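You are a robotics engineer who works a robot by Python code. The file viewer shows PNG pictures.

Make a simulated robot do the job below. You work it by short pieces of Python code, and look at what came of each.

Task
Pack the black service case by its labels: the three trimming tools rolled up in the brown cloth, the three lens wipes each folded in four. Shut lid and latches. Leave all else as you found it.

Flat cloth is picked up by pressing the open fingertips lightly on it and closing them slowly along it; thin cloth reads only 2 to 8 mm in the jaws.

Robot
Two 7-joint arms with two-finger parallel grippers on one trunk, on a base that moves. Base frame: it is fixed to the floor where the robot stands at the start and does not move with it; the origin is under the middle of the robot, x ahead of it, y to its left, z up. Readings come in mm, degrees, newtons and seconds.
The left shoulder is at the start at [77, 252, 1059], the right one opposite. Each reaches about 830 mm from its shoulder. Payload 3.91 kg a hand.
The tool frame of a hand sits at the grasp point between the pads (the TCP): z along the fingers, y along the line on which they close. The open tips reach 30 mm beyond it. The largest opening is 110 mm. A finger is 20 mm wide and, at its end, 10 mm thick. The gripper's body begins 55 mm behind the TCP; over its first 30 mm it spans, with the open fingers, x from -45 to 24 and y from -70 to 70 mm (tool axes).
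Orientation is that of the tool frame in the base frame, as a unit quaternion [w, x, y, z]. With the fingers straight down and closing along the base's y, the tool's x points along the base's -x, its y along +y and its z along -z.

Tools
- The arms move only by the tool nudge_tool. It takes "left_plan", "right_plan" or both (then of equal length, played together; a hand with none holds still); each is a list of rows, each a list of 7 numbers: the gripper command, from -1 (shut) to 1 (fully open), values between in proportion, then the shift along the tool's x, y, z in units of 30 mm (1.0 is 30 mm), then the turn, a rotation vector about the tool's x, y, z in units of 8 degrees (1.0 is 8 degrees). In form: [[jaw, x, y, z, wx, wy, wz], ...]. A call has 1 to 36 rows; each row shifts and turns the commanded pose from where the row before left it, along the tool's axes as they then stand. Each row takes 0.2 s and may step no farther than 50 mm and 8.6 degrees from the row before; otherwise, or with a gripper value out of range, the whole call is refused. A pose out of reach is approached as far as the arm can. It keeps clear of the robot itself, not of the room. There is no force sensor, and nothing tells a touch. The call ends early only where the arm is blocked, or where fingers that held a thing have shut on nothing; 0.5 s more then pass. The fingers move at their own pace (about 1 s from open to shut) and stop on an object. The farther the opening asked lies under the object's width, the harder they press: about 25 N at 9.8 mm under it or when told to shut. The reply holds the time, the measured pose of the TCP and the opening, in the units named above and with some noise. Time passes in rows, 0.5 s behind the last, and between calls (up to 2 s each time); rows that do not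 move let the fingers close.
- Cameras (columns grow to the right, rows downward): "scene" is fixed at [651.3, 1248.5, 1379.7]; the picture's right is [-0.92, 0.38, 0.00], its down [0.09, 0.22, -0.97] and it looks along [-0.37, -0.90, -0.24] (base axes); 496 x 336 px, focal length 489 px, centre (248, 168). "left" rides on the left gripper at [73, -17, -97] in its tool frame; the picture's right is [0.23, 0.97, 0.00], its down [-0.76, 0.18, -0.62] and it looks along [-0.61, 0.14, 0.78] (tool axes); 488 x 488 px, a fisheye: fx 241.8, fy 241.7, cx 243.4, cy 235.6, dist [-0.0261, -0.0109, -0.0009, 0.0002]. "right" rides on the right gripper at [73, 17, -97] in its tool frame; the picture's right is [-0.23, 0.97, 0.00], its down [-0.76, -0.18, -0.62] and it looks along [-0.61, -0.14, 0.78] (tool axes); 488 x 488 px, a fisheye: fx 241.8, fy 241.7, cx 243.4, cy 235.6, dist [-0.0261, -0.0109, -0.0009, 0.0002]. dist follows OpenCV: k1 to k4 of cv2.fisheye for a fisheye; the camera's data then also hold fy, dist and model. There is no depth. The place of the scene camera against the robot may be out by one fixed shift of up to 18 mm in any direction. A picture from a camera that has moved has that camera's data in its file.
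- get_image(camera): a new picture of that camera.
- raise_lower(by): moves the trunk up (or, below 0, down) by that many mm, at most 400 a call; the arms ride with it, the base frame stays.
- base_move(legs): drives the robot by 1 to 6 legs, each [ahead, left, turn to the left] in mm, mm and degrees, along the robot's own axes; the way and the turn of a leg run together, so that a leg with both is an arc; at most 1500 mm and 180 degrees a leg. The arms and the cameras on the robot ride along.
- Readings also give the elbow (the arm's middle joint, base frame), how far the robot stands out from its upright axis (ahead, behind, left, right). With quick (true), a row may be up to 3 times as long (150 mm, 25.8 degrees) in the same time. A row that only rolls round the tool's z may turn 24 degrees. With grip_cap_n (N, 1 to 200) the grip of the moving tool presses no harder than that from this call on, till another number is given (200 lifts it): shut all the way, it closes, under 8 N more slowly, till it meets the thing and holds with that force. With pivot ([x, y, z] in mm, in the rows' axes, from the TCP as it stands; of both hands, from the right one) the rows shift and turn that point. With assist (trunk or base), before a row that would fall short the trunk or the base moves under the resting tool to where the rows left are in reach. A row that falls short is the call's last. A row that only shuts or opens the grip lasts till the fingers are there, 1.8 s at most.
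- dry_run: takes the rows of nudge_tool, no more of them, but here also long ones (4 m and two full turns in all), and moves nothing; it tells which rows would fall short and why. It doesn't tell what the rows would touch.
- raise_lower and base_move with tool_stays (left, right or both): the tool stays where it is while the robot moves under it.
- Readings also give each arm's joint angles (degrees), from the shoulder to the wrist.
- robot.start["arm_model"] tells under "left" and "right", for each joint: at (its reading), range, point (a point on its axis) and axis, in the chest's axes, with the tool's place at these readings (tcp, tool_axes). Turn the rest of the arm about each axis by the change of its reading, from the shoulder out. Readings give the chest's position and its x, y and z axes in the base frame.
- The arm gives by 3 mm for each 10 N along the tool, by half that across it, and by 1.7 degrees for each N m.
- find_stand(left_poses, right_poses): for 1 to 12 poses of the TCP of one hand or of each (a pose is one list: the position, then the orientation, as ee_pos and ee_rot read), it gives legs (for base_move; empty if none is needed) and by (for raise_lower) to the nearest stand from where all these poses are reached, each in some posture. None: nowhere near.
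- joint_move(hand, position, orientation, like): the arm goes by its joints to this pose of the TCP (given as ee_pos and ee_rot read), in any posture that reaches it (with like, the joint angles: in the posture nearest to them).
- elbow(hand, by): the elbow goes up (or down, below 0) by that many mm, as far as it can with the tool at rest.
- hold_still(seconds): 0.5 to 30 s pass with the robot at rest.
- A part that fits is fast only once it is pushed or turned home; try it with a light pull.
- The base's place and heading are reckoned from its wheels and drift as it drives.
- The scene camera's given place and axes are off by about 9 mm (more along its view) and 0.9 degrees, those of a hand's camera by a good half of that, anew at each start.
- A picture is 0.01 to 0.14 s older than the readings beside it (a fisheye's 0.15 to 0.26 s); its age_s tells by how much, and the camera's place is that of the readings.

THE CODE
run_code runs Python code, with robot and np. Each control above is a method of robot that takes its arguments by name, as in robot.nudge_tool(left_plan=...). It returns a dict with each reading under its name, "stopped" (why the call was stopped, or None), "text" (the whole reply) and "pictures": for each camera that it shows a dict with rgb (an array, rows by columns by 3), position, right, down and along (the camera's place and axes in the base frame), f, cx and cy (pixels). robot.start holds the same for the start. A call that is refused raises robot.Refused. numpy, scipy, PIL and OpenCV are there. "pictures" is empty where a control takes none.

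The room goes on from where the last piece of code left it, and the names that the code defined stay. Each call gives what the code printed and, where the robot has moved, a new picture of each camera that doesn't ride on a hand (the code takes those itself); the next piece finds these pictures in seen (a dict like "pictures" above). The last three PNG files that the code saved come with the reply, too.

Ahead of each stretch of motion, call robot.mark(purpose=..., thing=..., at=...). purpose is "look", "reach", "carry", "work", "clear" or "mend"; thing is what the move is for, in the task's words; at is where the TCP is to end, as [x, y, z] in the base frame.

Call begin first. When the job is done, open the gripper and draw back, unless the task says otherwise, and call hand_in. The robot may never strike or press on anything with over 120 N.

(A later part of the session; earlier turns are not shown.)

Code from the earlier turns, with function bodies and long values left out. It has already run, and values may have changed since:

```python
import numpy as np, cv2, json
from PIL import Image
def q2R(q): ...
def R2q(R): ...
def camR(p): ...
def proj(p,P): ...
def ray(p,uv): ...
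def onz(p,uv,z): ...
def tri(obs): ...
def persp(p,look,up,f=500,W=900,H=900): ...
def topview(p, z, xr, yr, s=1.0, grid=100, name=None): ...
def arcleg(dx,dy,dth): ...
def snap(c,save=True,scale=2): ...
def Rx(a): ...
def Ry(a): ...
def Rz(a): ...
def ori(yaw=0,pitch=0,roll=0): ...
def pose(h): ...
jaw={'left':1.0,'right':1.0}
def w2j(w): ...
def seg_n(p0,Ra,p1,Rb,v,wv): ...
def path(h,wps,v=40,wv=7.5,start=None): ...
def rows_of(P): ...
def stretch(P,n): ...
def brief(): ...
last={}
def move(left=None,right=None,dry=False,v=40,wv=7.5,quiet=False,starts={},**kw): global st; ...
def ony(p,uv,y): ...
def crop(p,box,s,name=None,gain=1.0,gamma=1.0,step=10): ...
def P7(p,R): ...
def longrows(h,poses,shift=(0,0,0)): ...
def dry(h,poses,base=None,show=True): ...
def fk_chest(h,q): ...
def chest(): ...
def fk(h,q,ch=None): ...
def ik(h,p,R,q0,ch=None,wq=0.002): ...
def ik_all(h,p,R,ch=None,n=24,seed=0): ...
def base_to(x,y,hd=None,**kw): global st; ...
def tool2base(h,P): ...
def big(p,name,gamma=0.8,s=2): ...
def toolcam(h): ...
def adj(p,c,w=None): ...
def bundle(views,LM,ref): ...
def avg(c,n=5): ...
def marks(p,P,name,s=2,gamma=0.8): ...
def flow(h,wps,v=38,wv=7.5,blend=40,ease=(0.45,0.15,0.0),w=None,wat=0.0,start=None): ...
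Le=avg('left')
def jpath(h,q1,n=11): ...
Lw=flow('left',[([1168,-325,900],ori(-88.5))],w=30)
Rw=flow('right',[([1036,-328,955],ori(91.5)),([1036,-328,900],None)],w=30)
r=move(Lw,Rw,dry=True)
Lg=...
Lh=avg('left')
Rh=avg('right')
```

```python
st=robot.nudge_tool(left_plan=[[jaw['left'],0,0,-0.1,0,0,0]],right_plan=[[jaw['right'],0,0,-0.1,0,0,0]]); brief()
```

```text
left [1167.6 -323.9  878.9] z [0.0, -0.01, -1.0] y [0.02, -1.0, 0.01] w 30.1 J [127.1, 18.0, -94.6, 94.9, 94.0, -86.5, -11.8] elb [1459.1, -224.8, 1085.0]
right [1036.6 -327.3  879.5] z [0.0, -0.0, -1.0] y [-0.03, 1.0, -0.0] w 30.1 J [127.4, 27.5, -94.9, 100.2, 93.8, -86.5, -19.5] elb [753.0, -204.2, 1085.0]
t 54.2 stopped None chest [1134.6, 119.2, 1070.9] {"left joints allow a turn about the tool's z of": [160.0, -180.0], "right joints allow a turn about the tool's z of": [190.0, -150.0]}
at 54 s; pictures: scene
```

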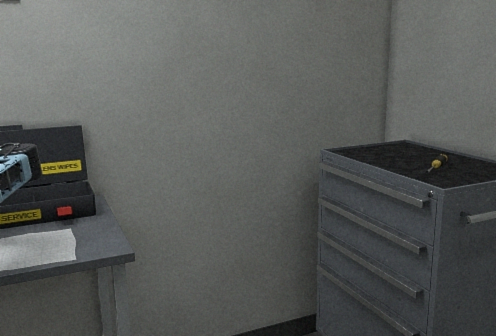

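```python
cmd={'left':(np.array([1168,-324.5,876.]),ori(-88.5)),'right':(np.array([1036,-328,876.]),ori(91.5))}
usecmd={'left':True,'right':True}
def cur(h): return cmd[h] if usecmd[h] else pose(h)
def fl(h,wps,**k): return flow(h,wps,start=cur(h),**k)
def go(left=None,right=None,dry=False,**kw):
    r=move(left,right,dry=dry,starts={h:cur(h) for h in ('left','right')},**kw)
    if not dry:
        for h,w in (('left',left),('right',right)):
            if w: cmd[h]=last[h]; usecmd[h]=True
    return r
def sync(*hs):
    for h in hs or ('left','right'): usecmd[h]=False
def pinch(h,w0,shift=(0,0,0),step=5):
    p,R=cur(h); n=int(np.ceil(w0/step)); return [dict(p=p+np.array(shift)*(i/n),w=w0*(1-i/n),n=1) for i in range(1,n+1)]+[dict(n=2)]
robot.mark(purpose='work',thing='brown cloth, pinch the far edge',at=[1168,-311,876])
go(pinch('left',30,(0,13,0)),pinch('right',30,(0,13,0)),grip_cap_n=200)
Li=avg('left'); Ri=avg('right')
Image.fromarray(np.hstack([crop(Li,(90,100,320,300),3,gamma=0.6),crop(Ri,(160,100,390,300),3,gamma=0.6)])).save('a.png')
```

```text
left 8 rows; err [-0.7  0.3  3. ] ang 0.5
right 8 rows; err [ 0.9 -0.5  3.6] ang 0.7
left [1167.3 -311.2  879. ] z [-0.0, -0.01, -1.0] y [0.02, -1.0, 0.01] w 2.1 J [127.1, 18.8, -94.3, 98.0, 93.7, -86.4, -9.5] elb [1463.9, -223.9, 1085.0]
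right [1036.9 -315.5  879.6] z [0.01, -0.01, -1.0] y [-0.02, 1.0, -0.01] w 2.1 J [127.4, 28.3, -94.7, 103.1, 93.5, -86.4, -17.0] elb [749.1, -202.8, 1085.0]
t 55.9 stopped None chest [1134.6, 118.9, 1071.0] {"left joints allow a turn about the tool's z of": [160.0, -180.0], "right joints allow a turn about the tool's z of": [190.0, -150.0]}
at 56 s; pictures: scene, a.png
```

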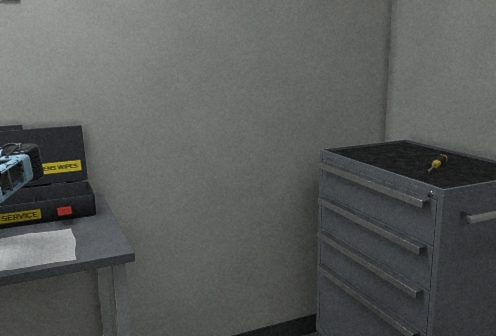

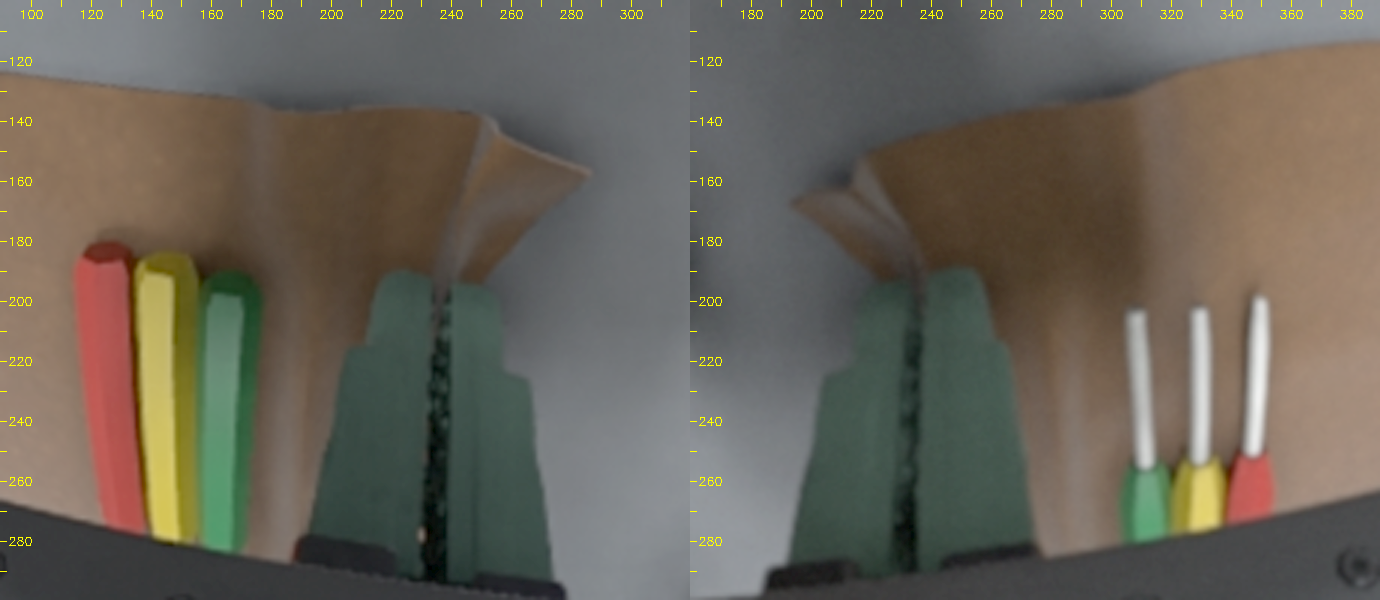

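```python
def tipw(tip,R): return (np.array(tip,float)-30*R[:,2],R)
def tippos(h):
    p,R=pose(h); return p+30*R[:,2]
def ends(name='a.png',s=3):
    global Ln,Rn
    Ln=avg('left'); Rn=avg('right')
    Image.fromarray(np.hstack([crop(Ln,(50,60,320,300),s,gamma=0.6),crop(Rn,(160,60,430,300),s,gamma=0.6)])).save(name)
robot.mark(purpose='work',thing='brown cloth, fold the far edge over the tools',at=[1166,-215,895])
def arc(h,x,dy,yaw,pts): return fl(h,[tipw([x,y+dy,z],Rx(-t)@ori(yaw)) for y,z,t in pts],v=14,blend=15)
pts=[(-304,872,5),(-283,888,12),(-258,888,20)]
go(arc('left',1168,0,-88.5,pts),arc('right',1036,-3.5,91.5,pts))
ends()
```

```text
left 9 rows; err [-0.2  0.5  0.8] ang 0.2
right 9 rows; err [ 0.5 -0.1  0.5] ang 0.1
left [1167.8 -247.2  917. ] z [0.0, -0.34, -0.94] y [0.03, -0.94, 0.34] w 2.1 J [135.6, 20.4, -95.6, 122.9, 80.5, -87.0, 14.8] elb [1473.0, -214.9, 1129.9]
right [1036.5 -251.3  916.7] z [0.0, -0.34, -0.94] y [-0.03, 0.94, -0.34] w 2.1 J [134.7, 32.2, -95.2, 129.1, 79.1, -86.8, 5.7] elb [728.9, -188.1, 1120.1]
t 58.0 stopped None chest [1134.3, 118.6, 1070.4] {"left joints allow a turn about the tool's z of": [180.0, -160.0], "right joints allow a turn about the tool's z of": [170.0, -180.0]}
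at 61 s; pictures: scene, a.png
```

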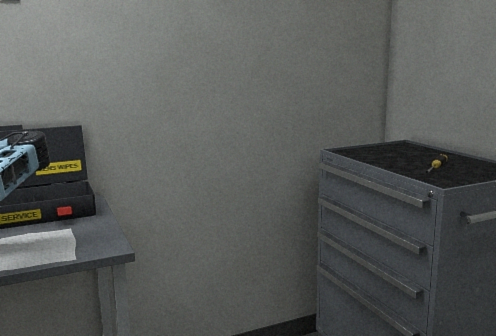

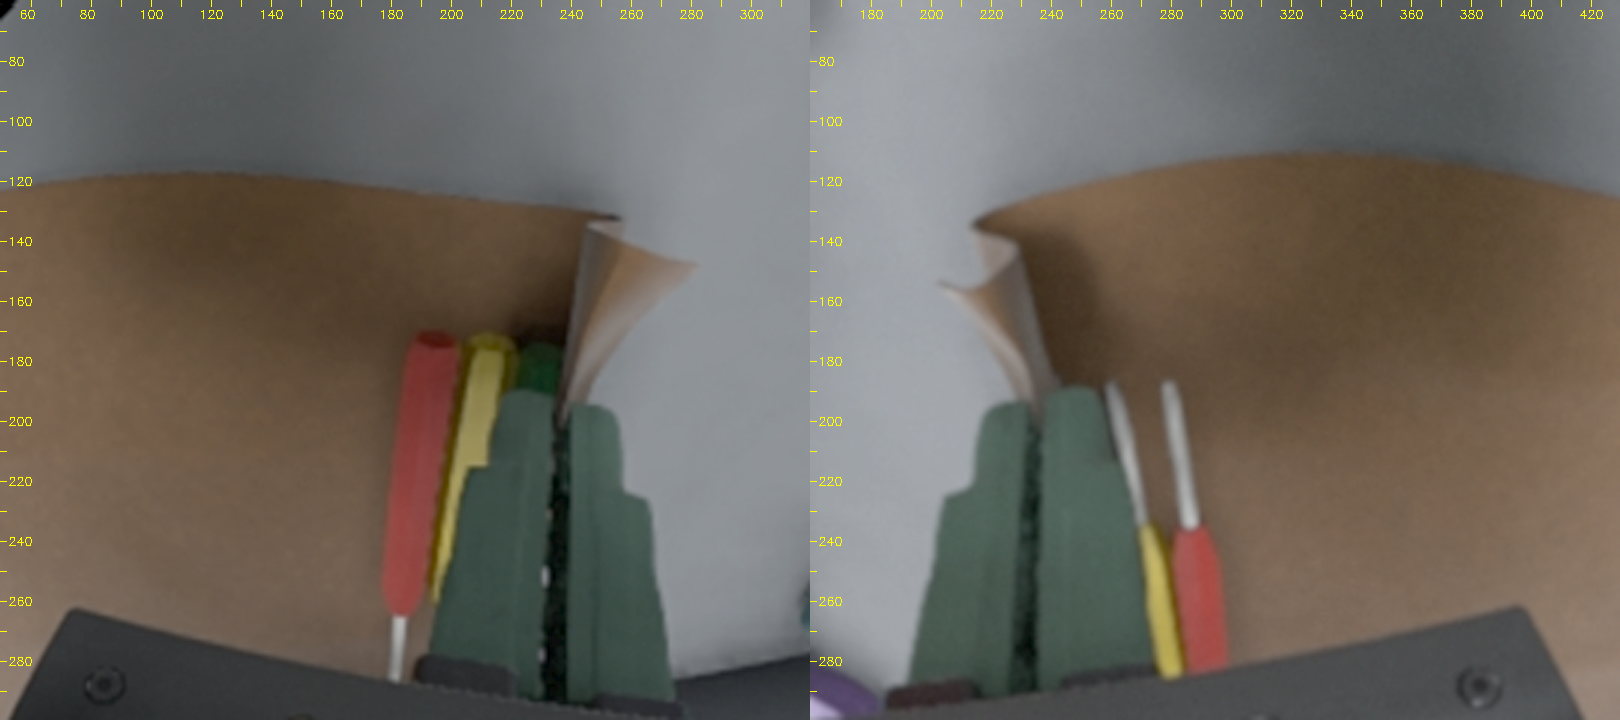

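```python
pts=[(-243,880,27),(-234,866,30)]
go(arc('left',1168,0,-88.5,pts),arc('right',1036,-3.5,91.5,pts))
ends()
print(tippos('left'),tippos('right'))
```

```text
left 6 rows; err [-0.1  0.5  0.4] ang 0.2
right 6 rows; err [1.2 0.4 0. ] ang 0.2
left [1167.9 -218.5  892.4] z [-0.0, -0.5, -0.87] y [0.03, -0.87, 0.5] w 2.2 J [134.7, 17.1, -100.8, 132.7, 66.9, -90.0, 29.1] elb [1454.0, -220.0, 1125.1]
right [1037.2 -222.1  892. ] z [0.0, -0.5, -0.87] y [-0.02, 0.87, -0.5] w 1.9 J [133.4, 29.8, -101.0, 139.8, 63.9, -89.5, 20.0] elb [741.0, -195.1, 1113.0]
t 64.5 stopped None chest [1134.1, 118.5, 1071.2] {"left joints allow a turn about the tool's z of": [210.0, -150.0], "right joints allow a turn about the tool's z of": [160.0, -200.0]}
[1167.8 -233.5  866.4] [1037.3 -237.1  866. ]
at 67 s; pictures: scene, a.png
```

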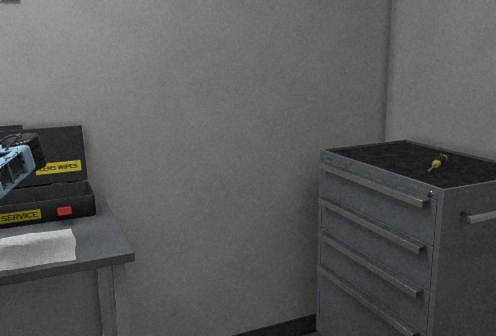

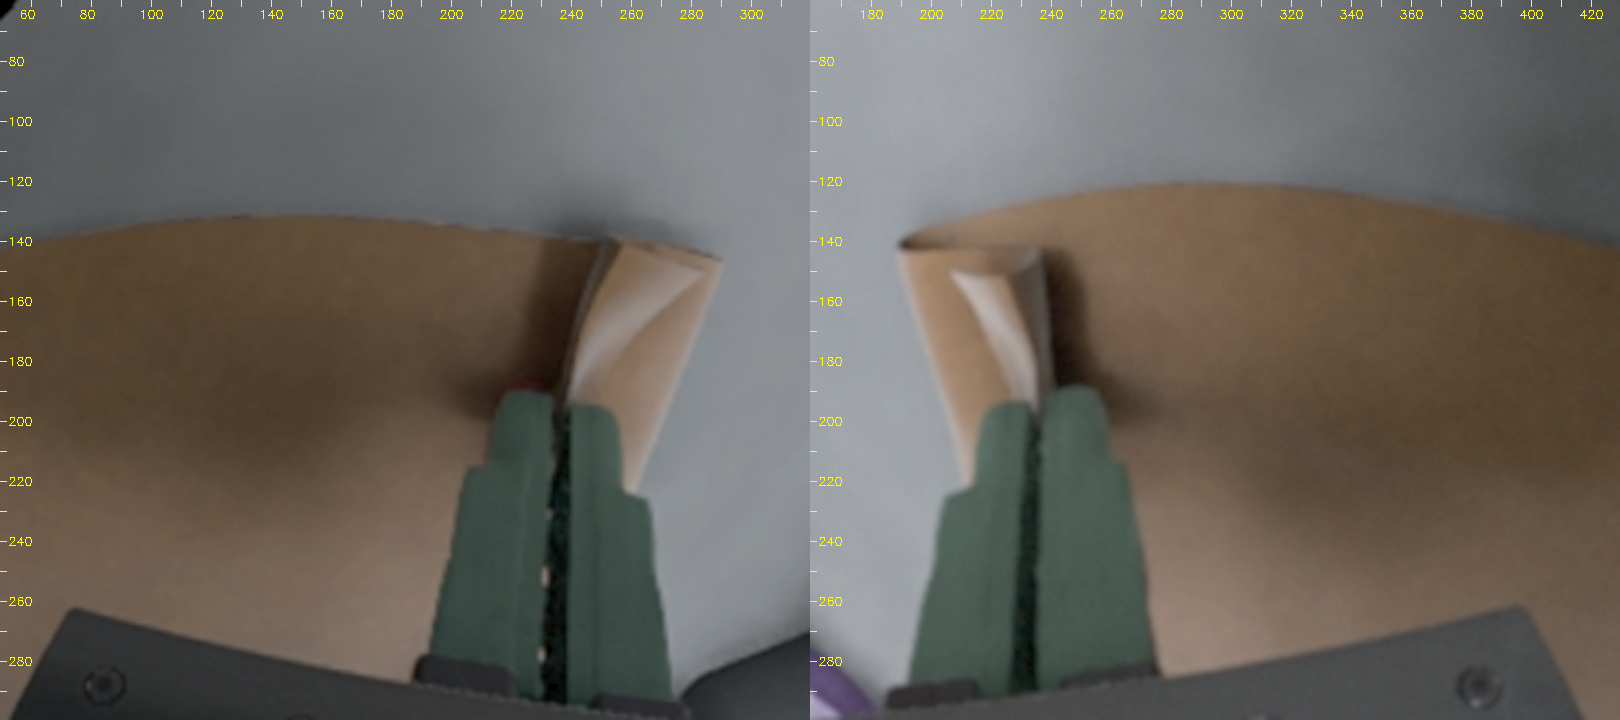

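```python
robot.mark(purpose='clear',thing='brown cloth',at=[1120,-250,935])
def plus(h,d,**k):
    p,R=cur(h); return dict(p=p+np.array(d,float),**k)
go([plus('left',(0,2,2),w=16,n=2)],[plus('right',(0,2,2),w=16,n=2)],quiet=True)
pl,Rl=cur('left'); pr,Rr=cur('right')
Lw=fl('left',[(pl+[0,14,24],Rx(-25)@ori(-88.5)),([1125,-245,940],ori(-88.5))],w=70,wat=0.4,v=25,blend=15)
Rw=fl('right',[(pr+[0,12,24],Rx(-22)@ori(91.5)),([945,-240,915],ori(91.5,25))],w=60,wat=0.4,v=25,blend=15)
r=go(Lw,Rw,dry=True)
if 'every row' in r['text']:
    go(Lw,Rw); Lj=avg('left'); Rj=avg('right'); big(Lj,'left.png'); big(Rj,'right.png')
```

```text
left 2 rows; err [ 0.1  0.2 -0.1] ang 0.2
right 2 rows; err [ 0.6  0.1 -0.1] ang 0.2
8 rows; every row is in reach
left 8 rows; err [-0.2  0.8  0. ] ang 0.3
right 8 rows; err [ 0.3  0.  -0.2] ang 0.3
left [1124.8 -244.2  940. ] z [-0.0, 0.0, -1.0] y [0.02, -1.0, -0.0] w 70.2 J [132.3, 13.6, -88.6, 104.9, 100.5, -90.9, 3.2] elb [1433.0, -225.0, 1118.9]
right [ 945.3 -240.   914.8] z [0.42, 0.01, -0.91] y [-0.03, 1.0, 0.0] w 59.7 J [124.4, 61.5, -87.3, 125.5, 105.7, -71.0, -29.3] elb [603.0, -79.9, 1069.0]
t 70.0 stopped None chest [1133.9, 118.5, 1071.3] {"left joints allow a turn about the tool's z of": [170.0, -190.0], "right joints allow a turn about the tool's z of": [200.0, -140.0]}
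at 70 s; pictures: scene, left.png, right.png
```

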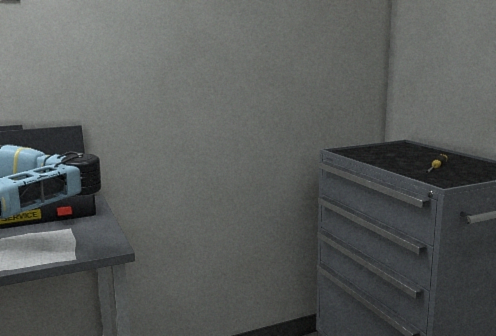

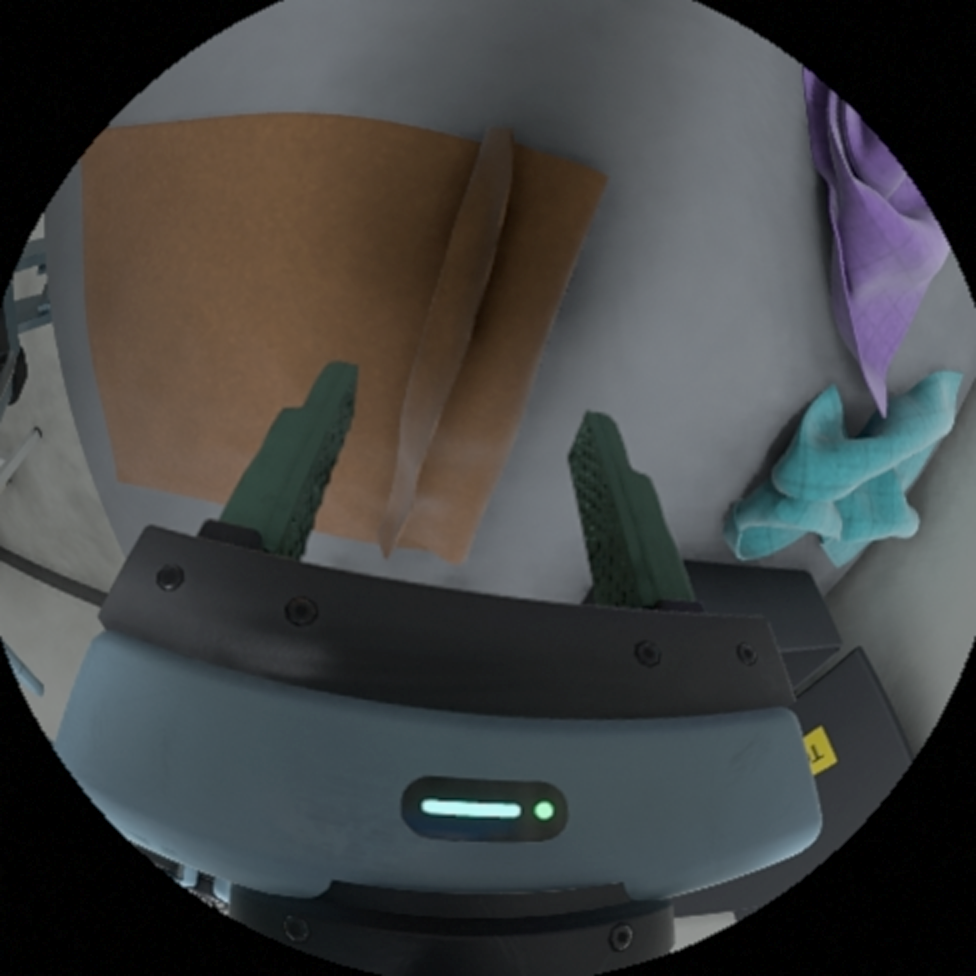

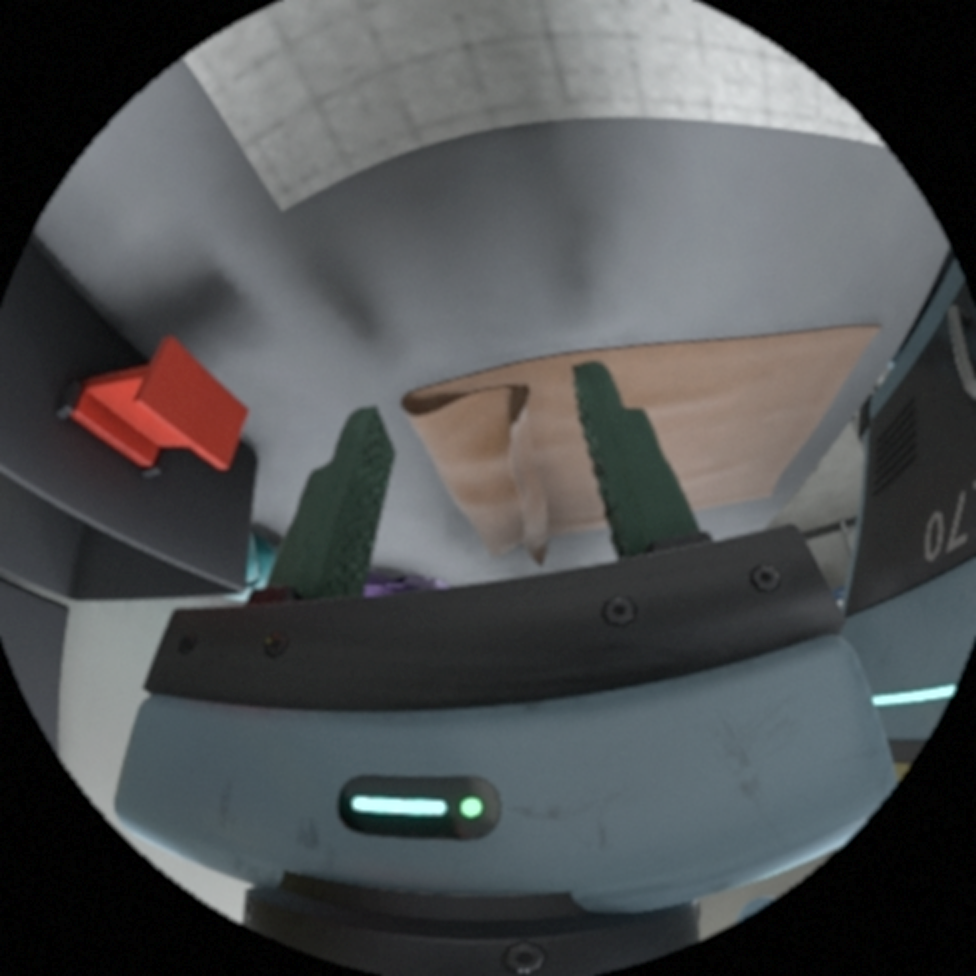

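```python
crop(Rj,(190,160,330,295),7,'a.png',gamma=0.7); crop(Lj,(160,50,320,295),4,'b.png',gamma=0.6)
topview(Lj,856,(950,1250),(-330,0),3,50,'c.png')
print('right end fold',tri([(Lj,(231,281)),(Rj,(202,201))]),'lip corner R',tri([(Lj,(193,278)),(Rj,(257,212))]),'left end fold',tri([(Lj,(303,89)),(Rj,(247,277))]),'lip corner L',tri([(Lj,(255,65)),(Rj,(270,283))]))
```

```text
right end fold (array([ 990.3, -272.5,  854.1]), [1.8, 1.8]) lip corner R (array([1000.4, -229.4,  868. ]), [2.3, 2.3]) left end fold (array([1203.7, -273.1,  856.5]), [1.5, 1.5]) lip corner L (array([1210.1, -236.7,  869.9]), [0.2, 0.2])
at 70 s; pictures: a.png, b.png, c.png
```

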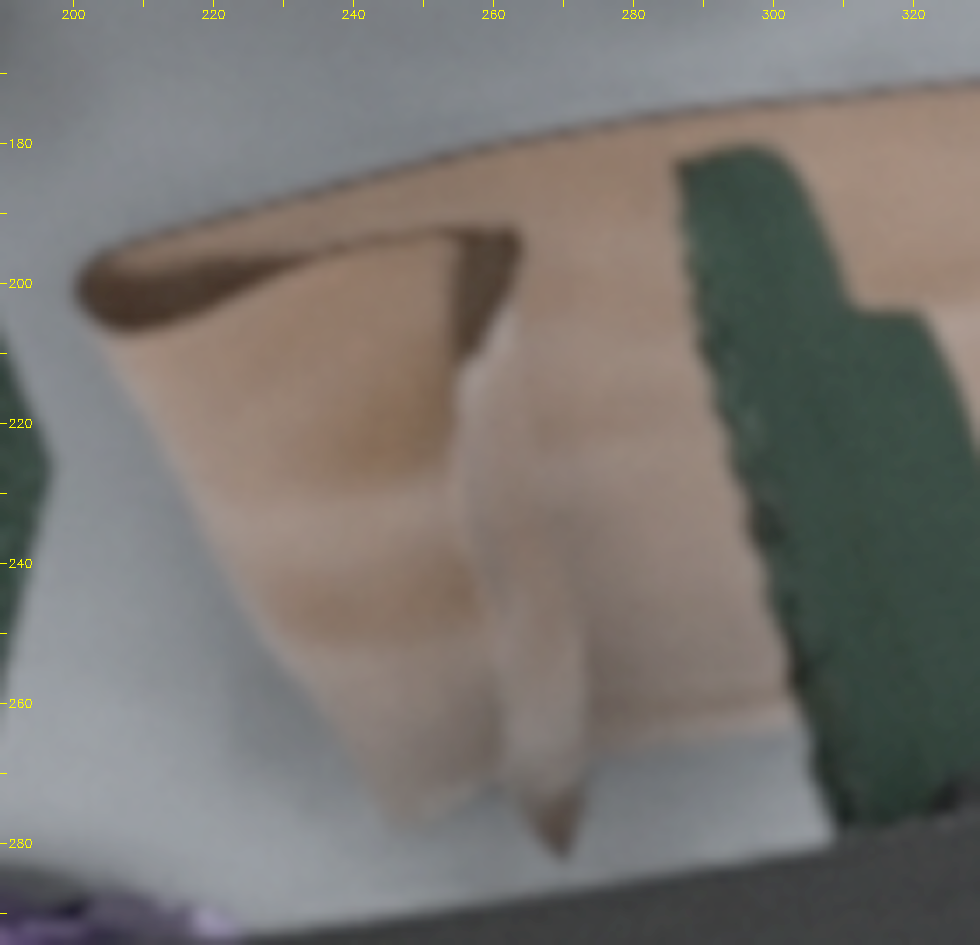

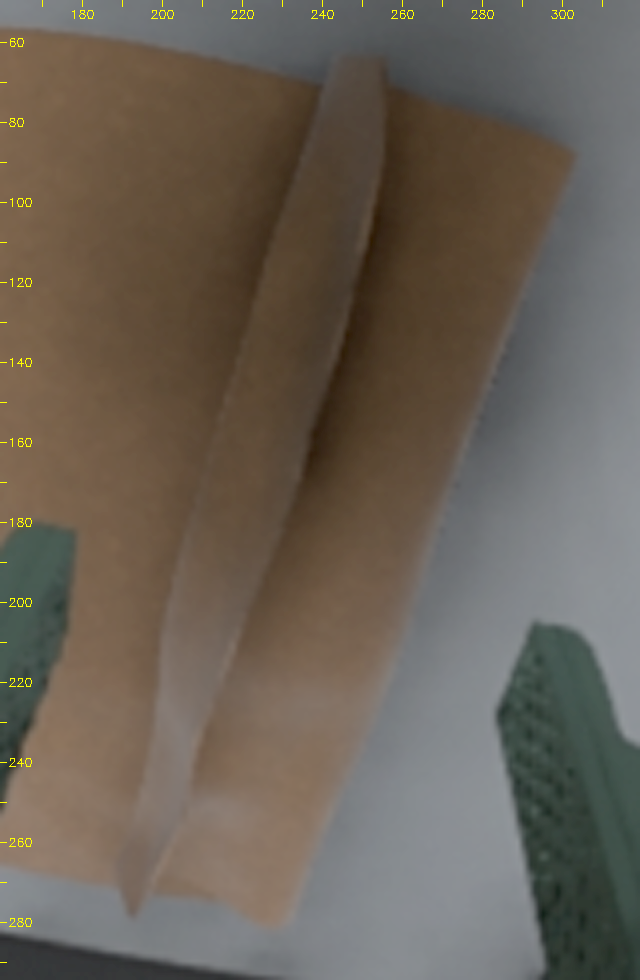

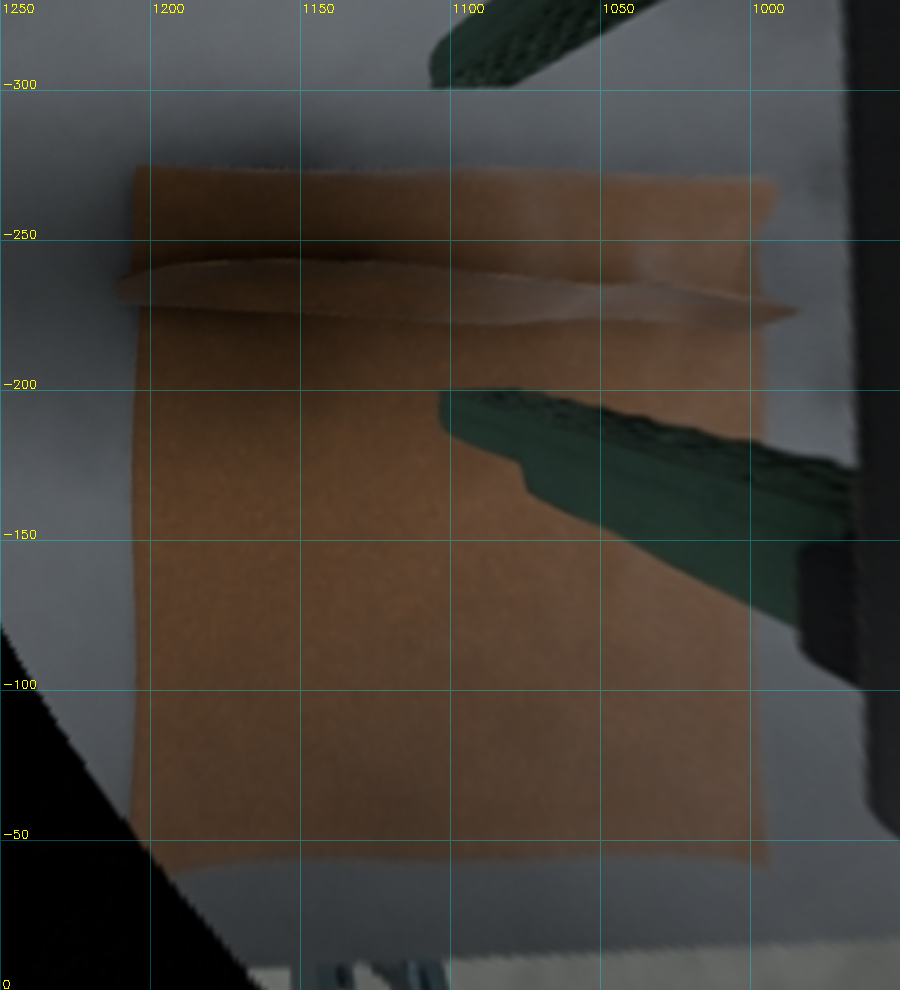

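```python
for base in [(1105,250),(1105,280)]:
    dry('left',[([1162,-55,920],ori(-88.5)),([1162,-55,876],ori(-88.5)),([1162,-200,1000],Rx(10)@ori(-88.5)),([1162,-370,895],Rx(10)@ori(-88.5)),([1120,-250,880],ori(-88.5)),([1120,-130,1000],ori(-88.5))],base)
    dry('right',[([1034,-60,930],ori(91.5)),([1034,-60,876],ori(91.5)),([1034,-200,1000],Rx(10)@ori(91.5)),([1034,-374,895],Rx(10)@ori(91.5))],base)
```

```text
left (1105, 250) every row is in reach
right (1105, 250) right hand would fall short: row 3, 4 (row 3: the arm would meet the other arm; short by 96.0 mm and 6.0 degrees; another posture of the arm reaches the last pose; with assist the robot looks for a place from which the rows are in reach)
left (1105, 280) every row is in reach
right (1105, 280) right hand would fall short: row 3, 4 (row 3: the arm would meet the other arm; short by 130.0 mm and 7.0 degrees; another posture of the arm reaches the last pose; with assist the robot looks for a place from which the rows are in reach)
at 70 s; pictures: scene
```

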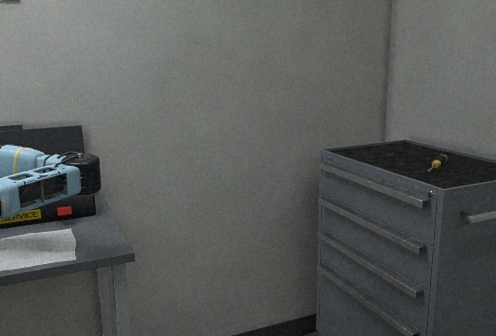

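```python
def dry2(Lp,Rp,base=None):
    sh=np.zeros(3)
    if base is not None:
        b=st['robot x, y, heading']; sh=np.array([b[0]-base[0],b[1]-base[1],0])
    r=robot.dry_run(left_plan=longrows('left',Lp,sh),right_plan=longrows('right',Rp,sh)); print(base,r['text']); return r
for base in [(1105,250),(1105,280)]:
    dry2([([1162,-55,920],ori(-88.5)),([1162,-55,876],ori(-88.5)),([1162,-200,1000],Rx(10)@ori(-88.5)),([1162,-370,895],Rx(10)@ori(-88.5))],[([1034,-60,930],ori(91.5)),([1034,-60,876],ori(91.5)),([1034,-200,1000],Rx(10)@ori(91.5)),([1034,-374,895],Rx(10)@ori(91.5))],base)
```

```text
(1105, 250) every row is in reach
(1105, 280) every row is in reach
at 70 s; pictures: scene
```

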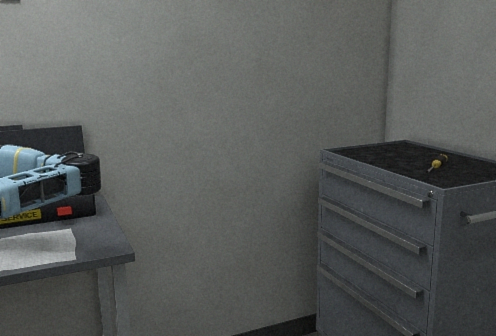

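```python
robot.mark(purpose='reach',thing='brown cloth, near edge',at=[1160,-52,876])
base_to(1105,255); sync()
Lw=fl('left',[([1160,-54,930],ori(-88.5)),([1160,-54,902],None)],w=26,blend=20)
Rw=fl('right',[([1036,-58,930],ori(91.5)),([1036,-58,902],None)],w=26,blend=20)
r=go(Lw,Rw,dry=True)
if 'every row' in r['text']:
    go(Lw,Rw)
    Lk=avg('left'); Rk=avg('right'); big(Lk,'left.png'); big(Rk,'right.png')
    Image.fromarray(np.hstack([topview(Lk,848.5,(980,1260),(-300,20),2.5,50),topview(Rk,848.5,(940,1220),(-300,20),2.5,50)])).save('a.png')
```

```text
t: 71.4
left_ee_pos: [1098.0, -173.3, 940.7]
left_ee_rot: [0.0, 1.0, 0.012, -0.002]
left_width: 70.2
left_joint angles: [132.4, 13.6, -88.5, 104.8, 100.4, -90.9, 3.3]
left_elbow: [1407.0, -155.0, 1119.0]
right_ee_pos: [918.3, -168.2, 915.4]
right_ee_rot: [0.217, -0.011, 0.976, 0.003]
right_width: 59.7
right_joint angles: [124.4, 61.5, -87.3, 125.5, 105.5, -71.0, -29.3]
right_elbow: [577.0, -8.0, 1069.0]
trunk travel left (down, up): [-323.0, 191.0]
robot x, y, heading: [1111.1, 252.5, -90.4]
stands out: [490.0, 310.0, 350.0, 600.0]
chest position: [1108.1, 190.4, 1071.5]
chest axes: [[-0.0058, -0.8452, -0.5345], [1.0, -0.007, 0.0002], [-0.0039, -0.5345, 0.8452]]
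8 rows; every row is in reach
left 8 rows; err [ 0.1  0.  -0.2] ang 0.3
right 8 rows; err [-0.2  0.1  0. ] ang 0.2
left [1160.1  -54.   901.8] z [-0.0, 0.0, -1.0] y [0.02, -1.0, -0.0] w 26.2 J [130.7, 22.2, -90.3, 134.7, 97.6, -86.3, 24.1] elb [1455.8, -146.1, 1106.0]
right [1035.8  -57.9  902. ] z [-0.0, 0.0, -1.0] y [-0.02, 1.0, 0.0] w 25.8 J [134.2, 25.5, -93.5, 136.0, 98.6, -83.5, 18.0] elb [738.0, -132.0, 1122.1]
t 73.4 stopped None chest [1108.0, 189.8, 1070.8] {"left joints allow a turn about the tool's z of": [190.0, -150.0], "right joints allow a turn about the tool's z of": [160.0, -190.0]}
at 73 s; pictures: scene, left.png, right.png, a.png
```

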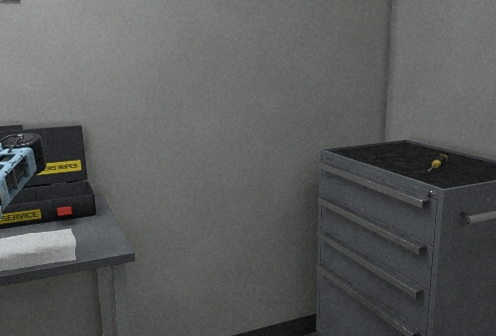

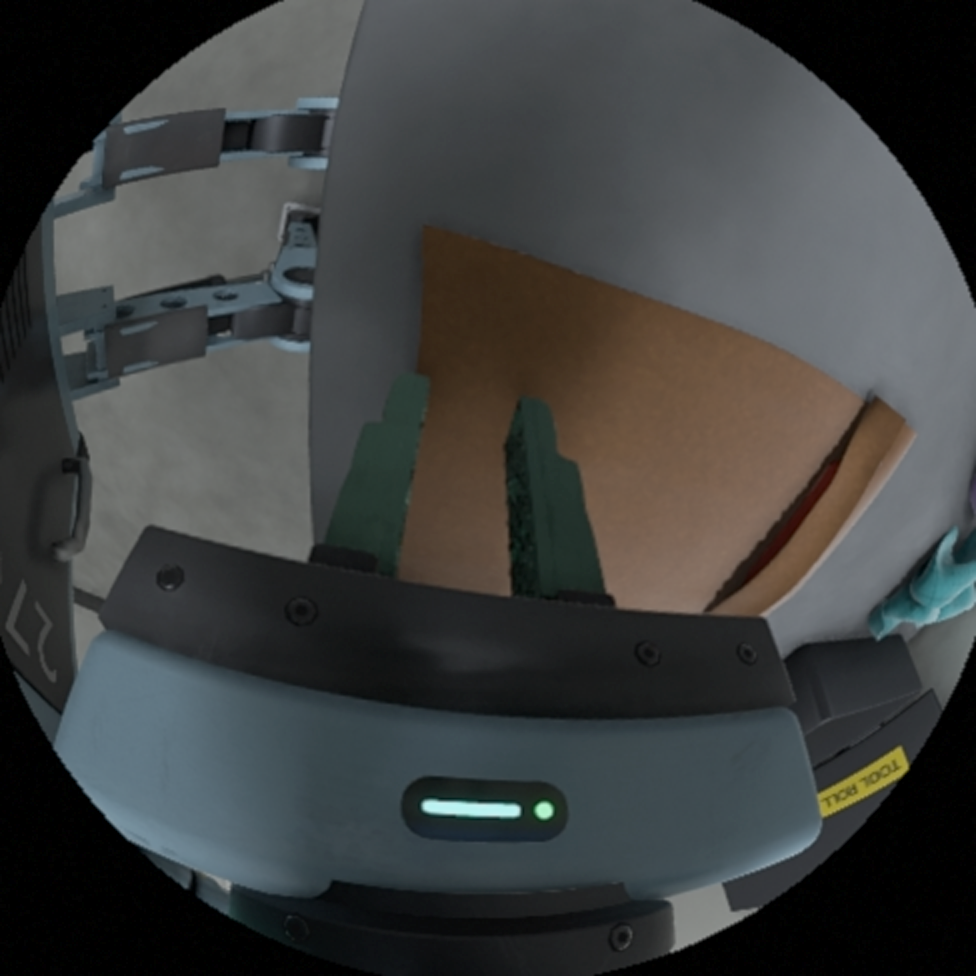

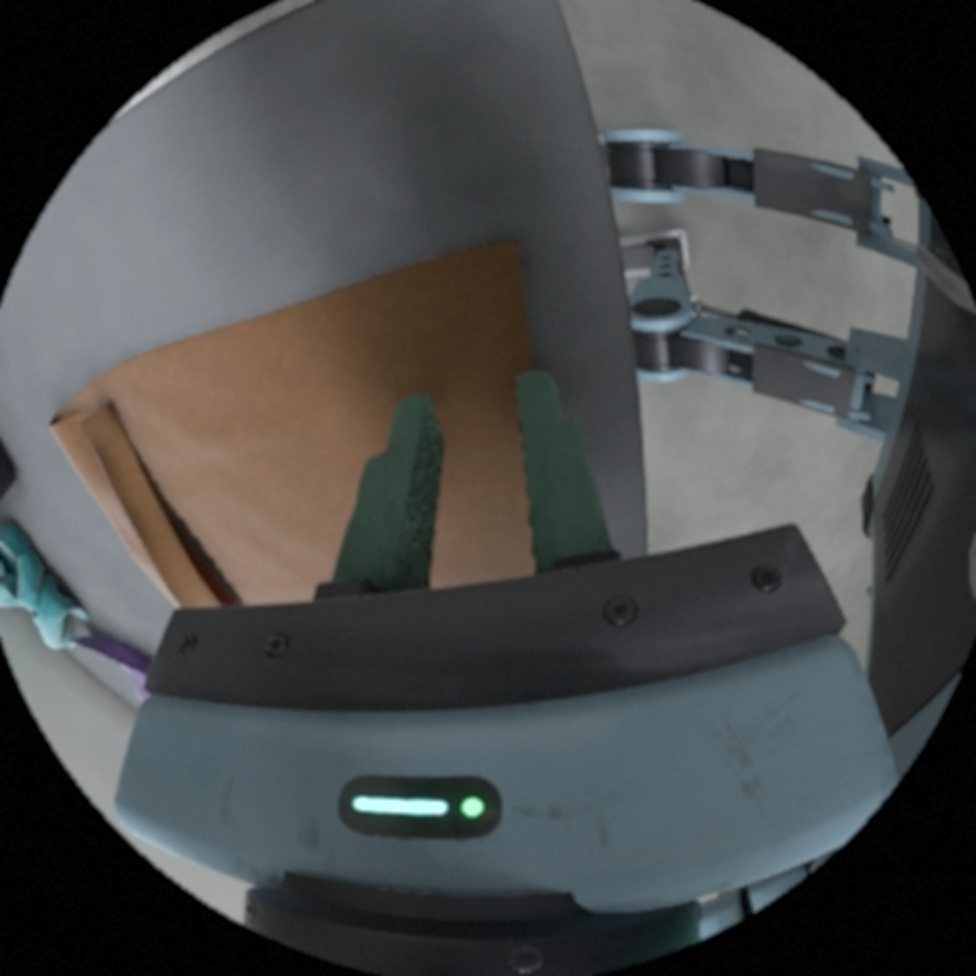

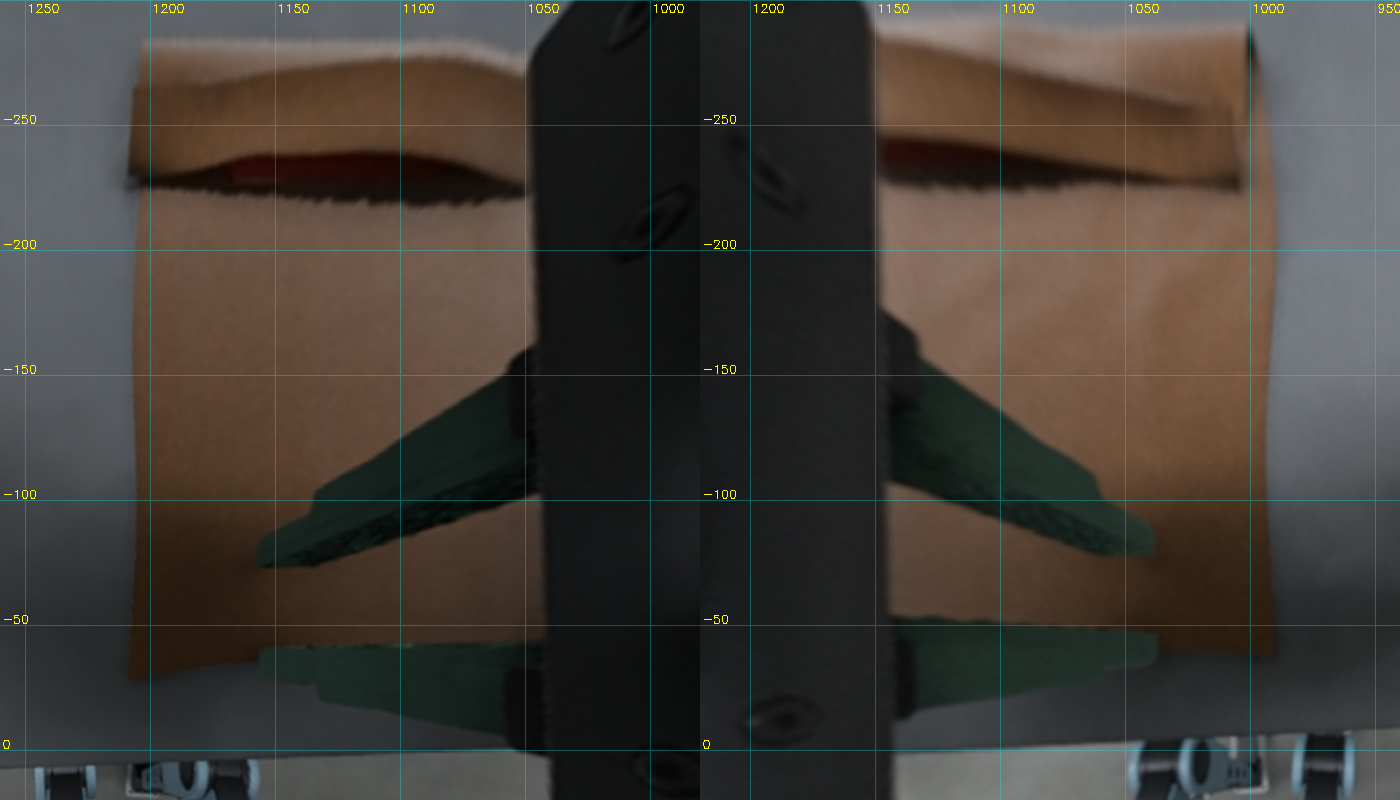

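```python
go(fl('left',[([1160,-53,876.5],ori(-88.5))],v=15),fl('right',[([1036,-58,876.5],ori(91.5))],v=15))
go(pinch('left',26,(0,-9,0)),pinch('right',26,(0,-9,0)))
ends()
```

```text
left 5 rows; err [ 0.1 -0.3  2.9] ang 0.3
right 5 rows; err [0.4 0.1 4. ] ang 0.2
left [1160.1  -53.3  879.4] z [0.0, 0.0, -1.0] y [0.02, -1.0, 0.0] w 26.2 J [128.3, 21.6, -93.1, 134.9, 93.4, -85.6, 24.7] elb [1453.0, -148.0, 1092.0]
right [1036.4  -57.9  880.5] z [0.0, 0.0, -1.0] y [-0.02, 1.0, 0.0] w 25.8 J [131.7, 25.1, -96.0, 136.3, 94.4, -82.5, 18.7] elb [740.1, -134.8, 1108.1]
t 74.5 stopped None chest [1108.2, 190.5, 1071.0] {"left joints allow a turn about the tool's z of": [190.0, -150.0], "right joints allow a turn about the tool's z of": [150.0, -190.0]}
left 8 rows; err [0.1 1.  2.9] ang 0.3
right 8 rows; err [1.1 1.  3.7] ang 0.4
left [1160.1  -61.   879.4] z [-0.0, 0.0, -1.0] y [0.02, -1.0, -0.0] w 2.2 J [127.9, 22.4, -93.2, 133.7, 93.2, -85.4, 22.8] elb [1457.1, -147.0, 1091.1]
right [1037.1  -66.   880.2] z [0.01, 0.0, -1.0] y [-0.03, 1.0, 0.0] w 3.0 J [131.8, 25.6, -96.7, 134.8, 94.4, -81.8, 16.6] elb [737.0, -133.9, 1108.9]
t 76.2 stopped None chest [1108.1, 191.2, 1072.2] {"left joints allow a turn about the tool's z of": [190.0, -150.0], "right joints allow a turn about the tool's z of": [150.0, -190.0]}
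at 76 s; pictures: scene, a.png
```

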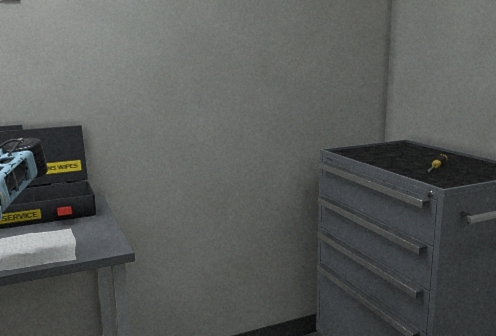

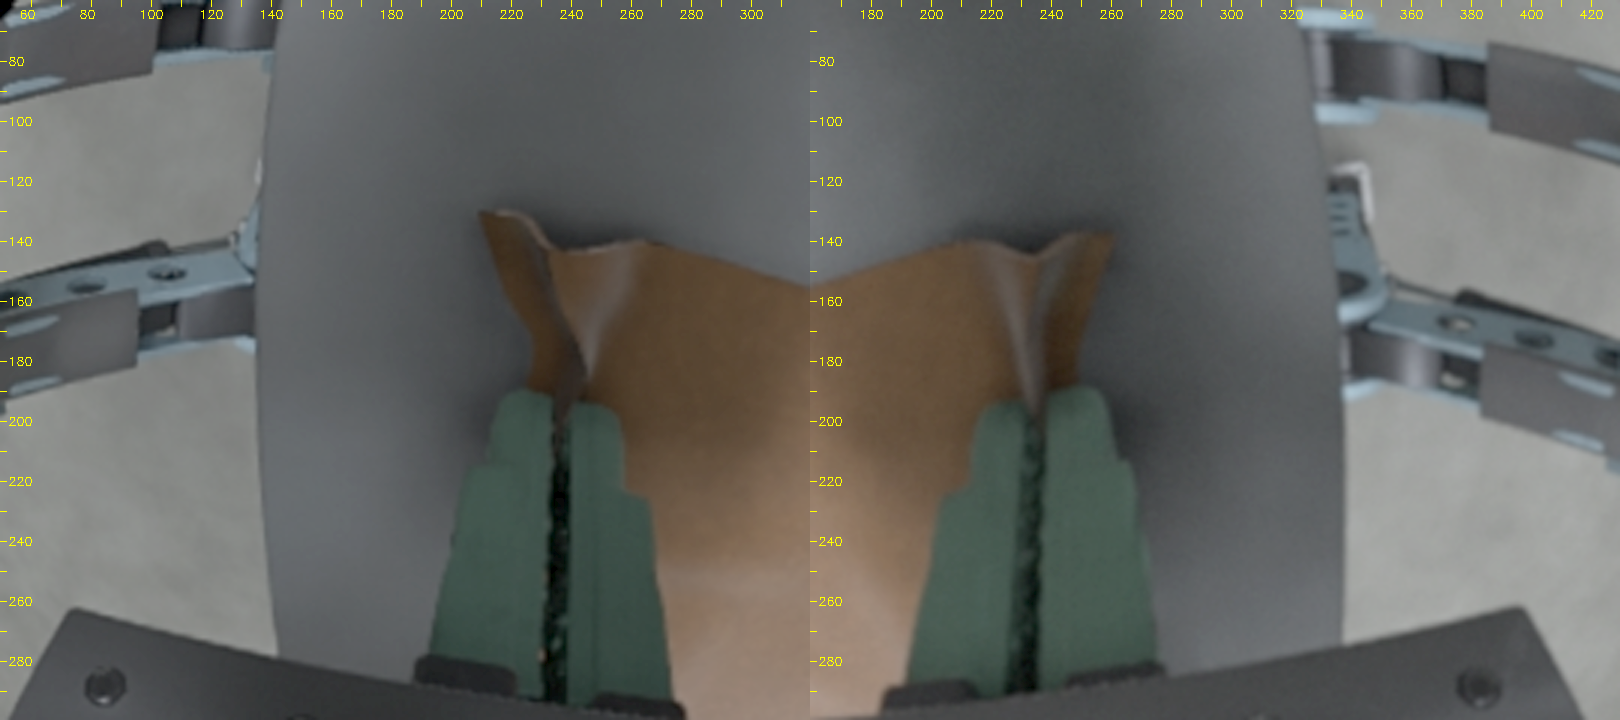

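```python
robot.mark(purpose='work',thing='brown cloth, wind the tail over the tools',at=[1163,-365,895])
def arc2(h,pts,dx=0,dy=0,yaw=0,v=26): return fl(h,[tipw([x+dx,y+dy,z],Rx(t)@ori(yaw)) for x,y,z,t in pts],v=v,blend=35)
pts=[(1160,-84,908,0),(1161,-160,975,0),(1163,-250,985,3),(1164,-325,935,7),(1165,-355,880,10)]
Lw=arc2('left',pts,0,0,-88.5); Rw=arc2('right',pts,-124,-4.5,91.5)
r=go(Lw,Rw,dry=True)
if 'every row' in r['text']:
    go(Lw,Rw); Lm=avg('left'); Rm=avg('right'); big(Lm,'left.png'); big(Rm,'right.png')
```

```text
19 rows; every row is in reach
left 19 rows; err [-0.6  0.   0.4] ang 0.4
right 19 rows; err [ 1.6  0.  -0.2] ang 0.2
left [1164.4 -360.2  909.9] z [-0.01, 0.17, -0.99] y [0.02, -0.98, -0.17] w 2.1 J [126.3, 7.4, -89.9, 54.2, 100.2, -99.1, -40.7] elb [1370.8, -161.9, 1080.9]
right [1042.6 -364.7  909.3] z [0.0, 0.18, -0.98] y [-0.03, 0.98, 0.18] w 2.1 J [128.1, 6.1, -94.3, 51.1, 103.9, -97.8, -46.6] elb [847.9, -157.8, 1088.9]
t 80.3 stopped None chest [1108.1, 189.5, 1069.1] {"left joints allow a turn about the tool's z of": [130.0, -230.0], "right joints allow a turn about the tool's z of": [220.0, -120.0]}
at 81 s; pictures: scene, left.png, right.png
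```

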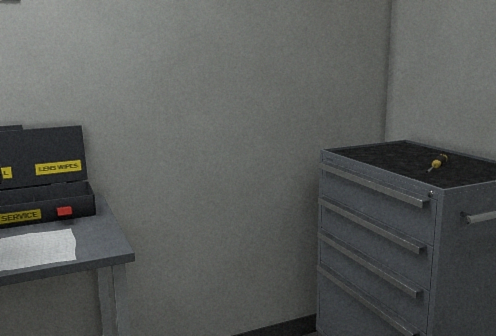

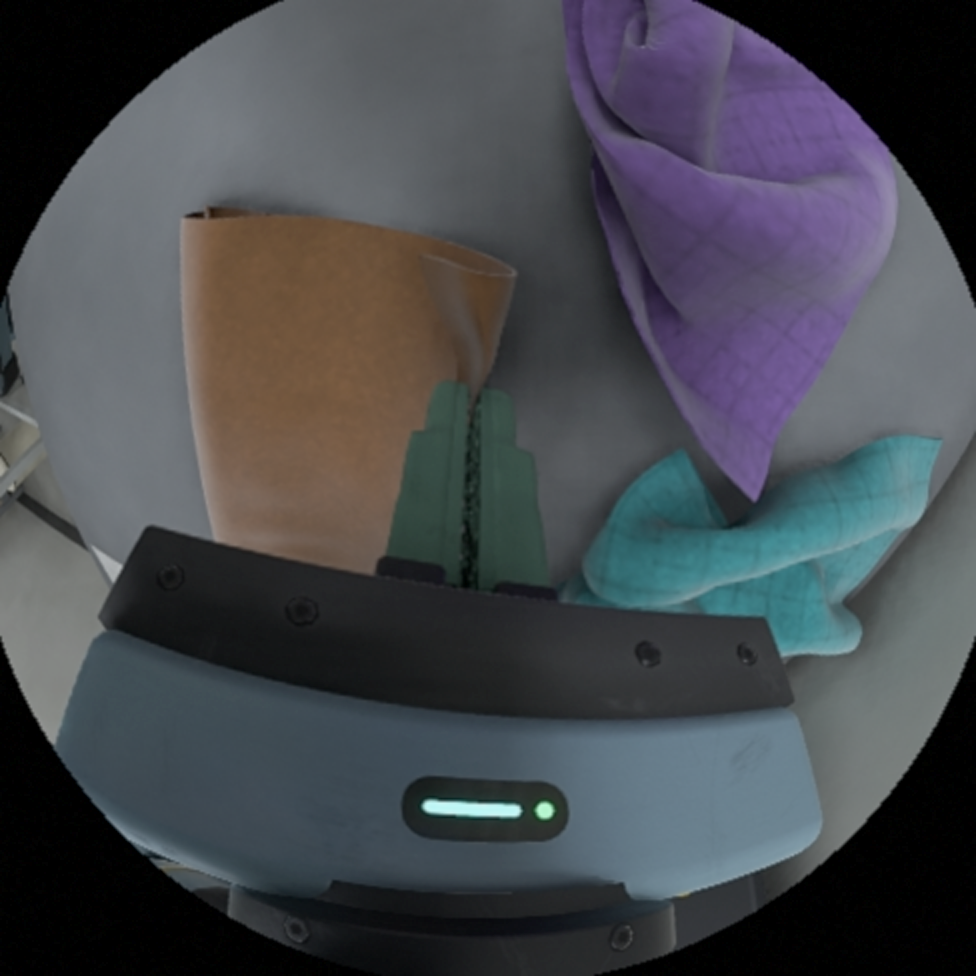

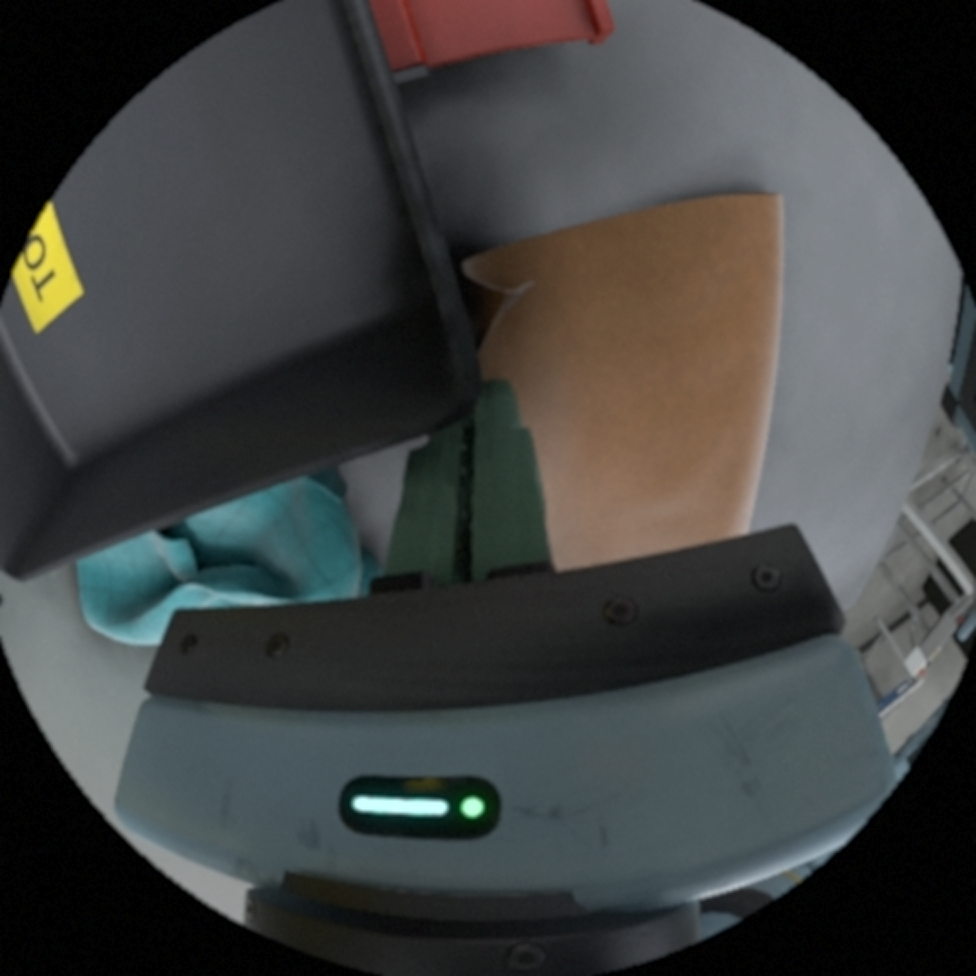

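```python
Image.fromarray(np.hstack([topview(Lm,858,(980,1260),(-420,-180),2.5,50),topview(Rm,858,(940,1220),(-420,-180),2.5,50)])).save('a.png')
crop(Lm,(80,90,270,200),6,'b.png',gamma=0.6)
```

```text
at 81 s; pictures: a.png, b.png
```

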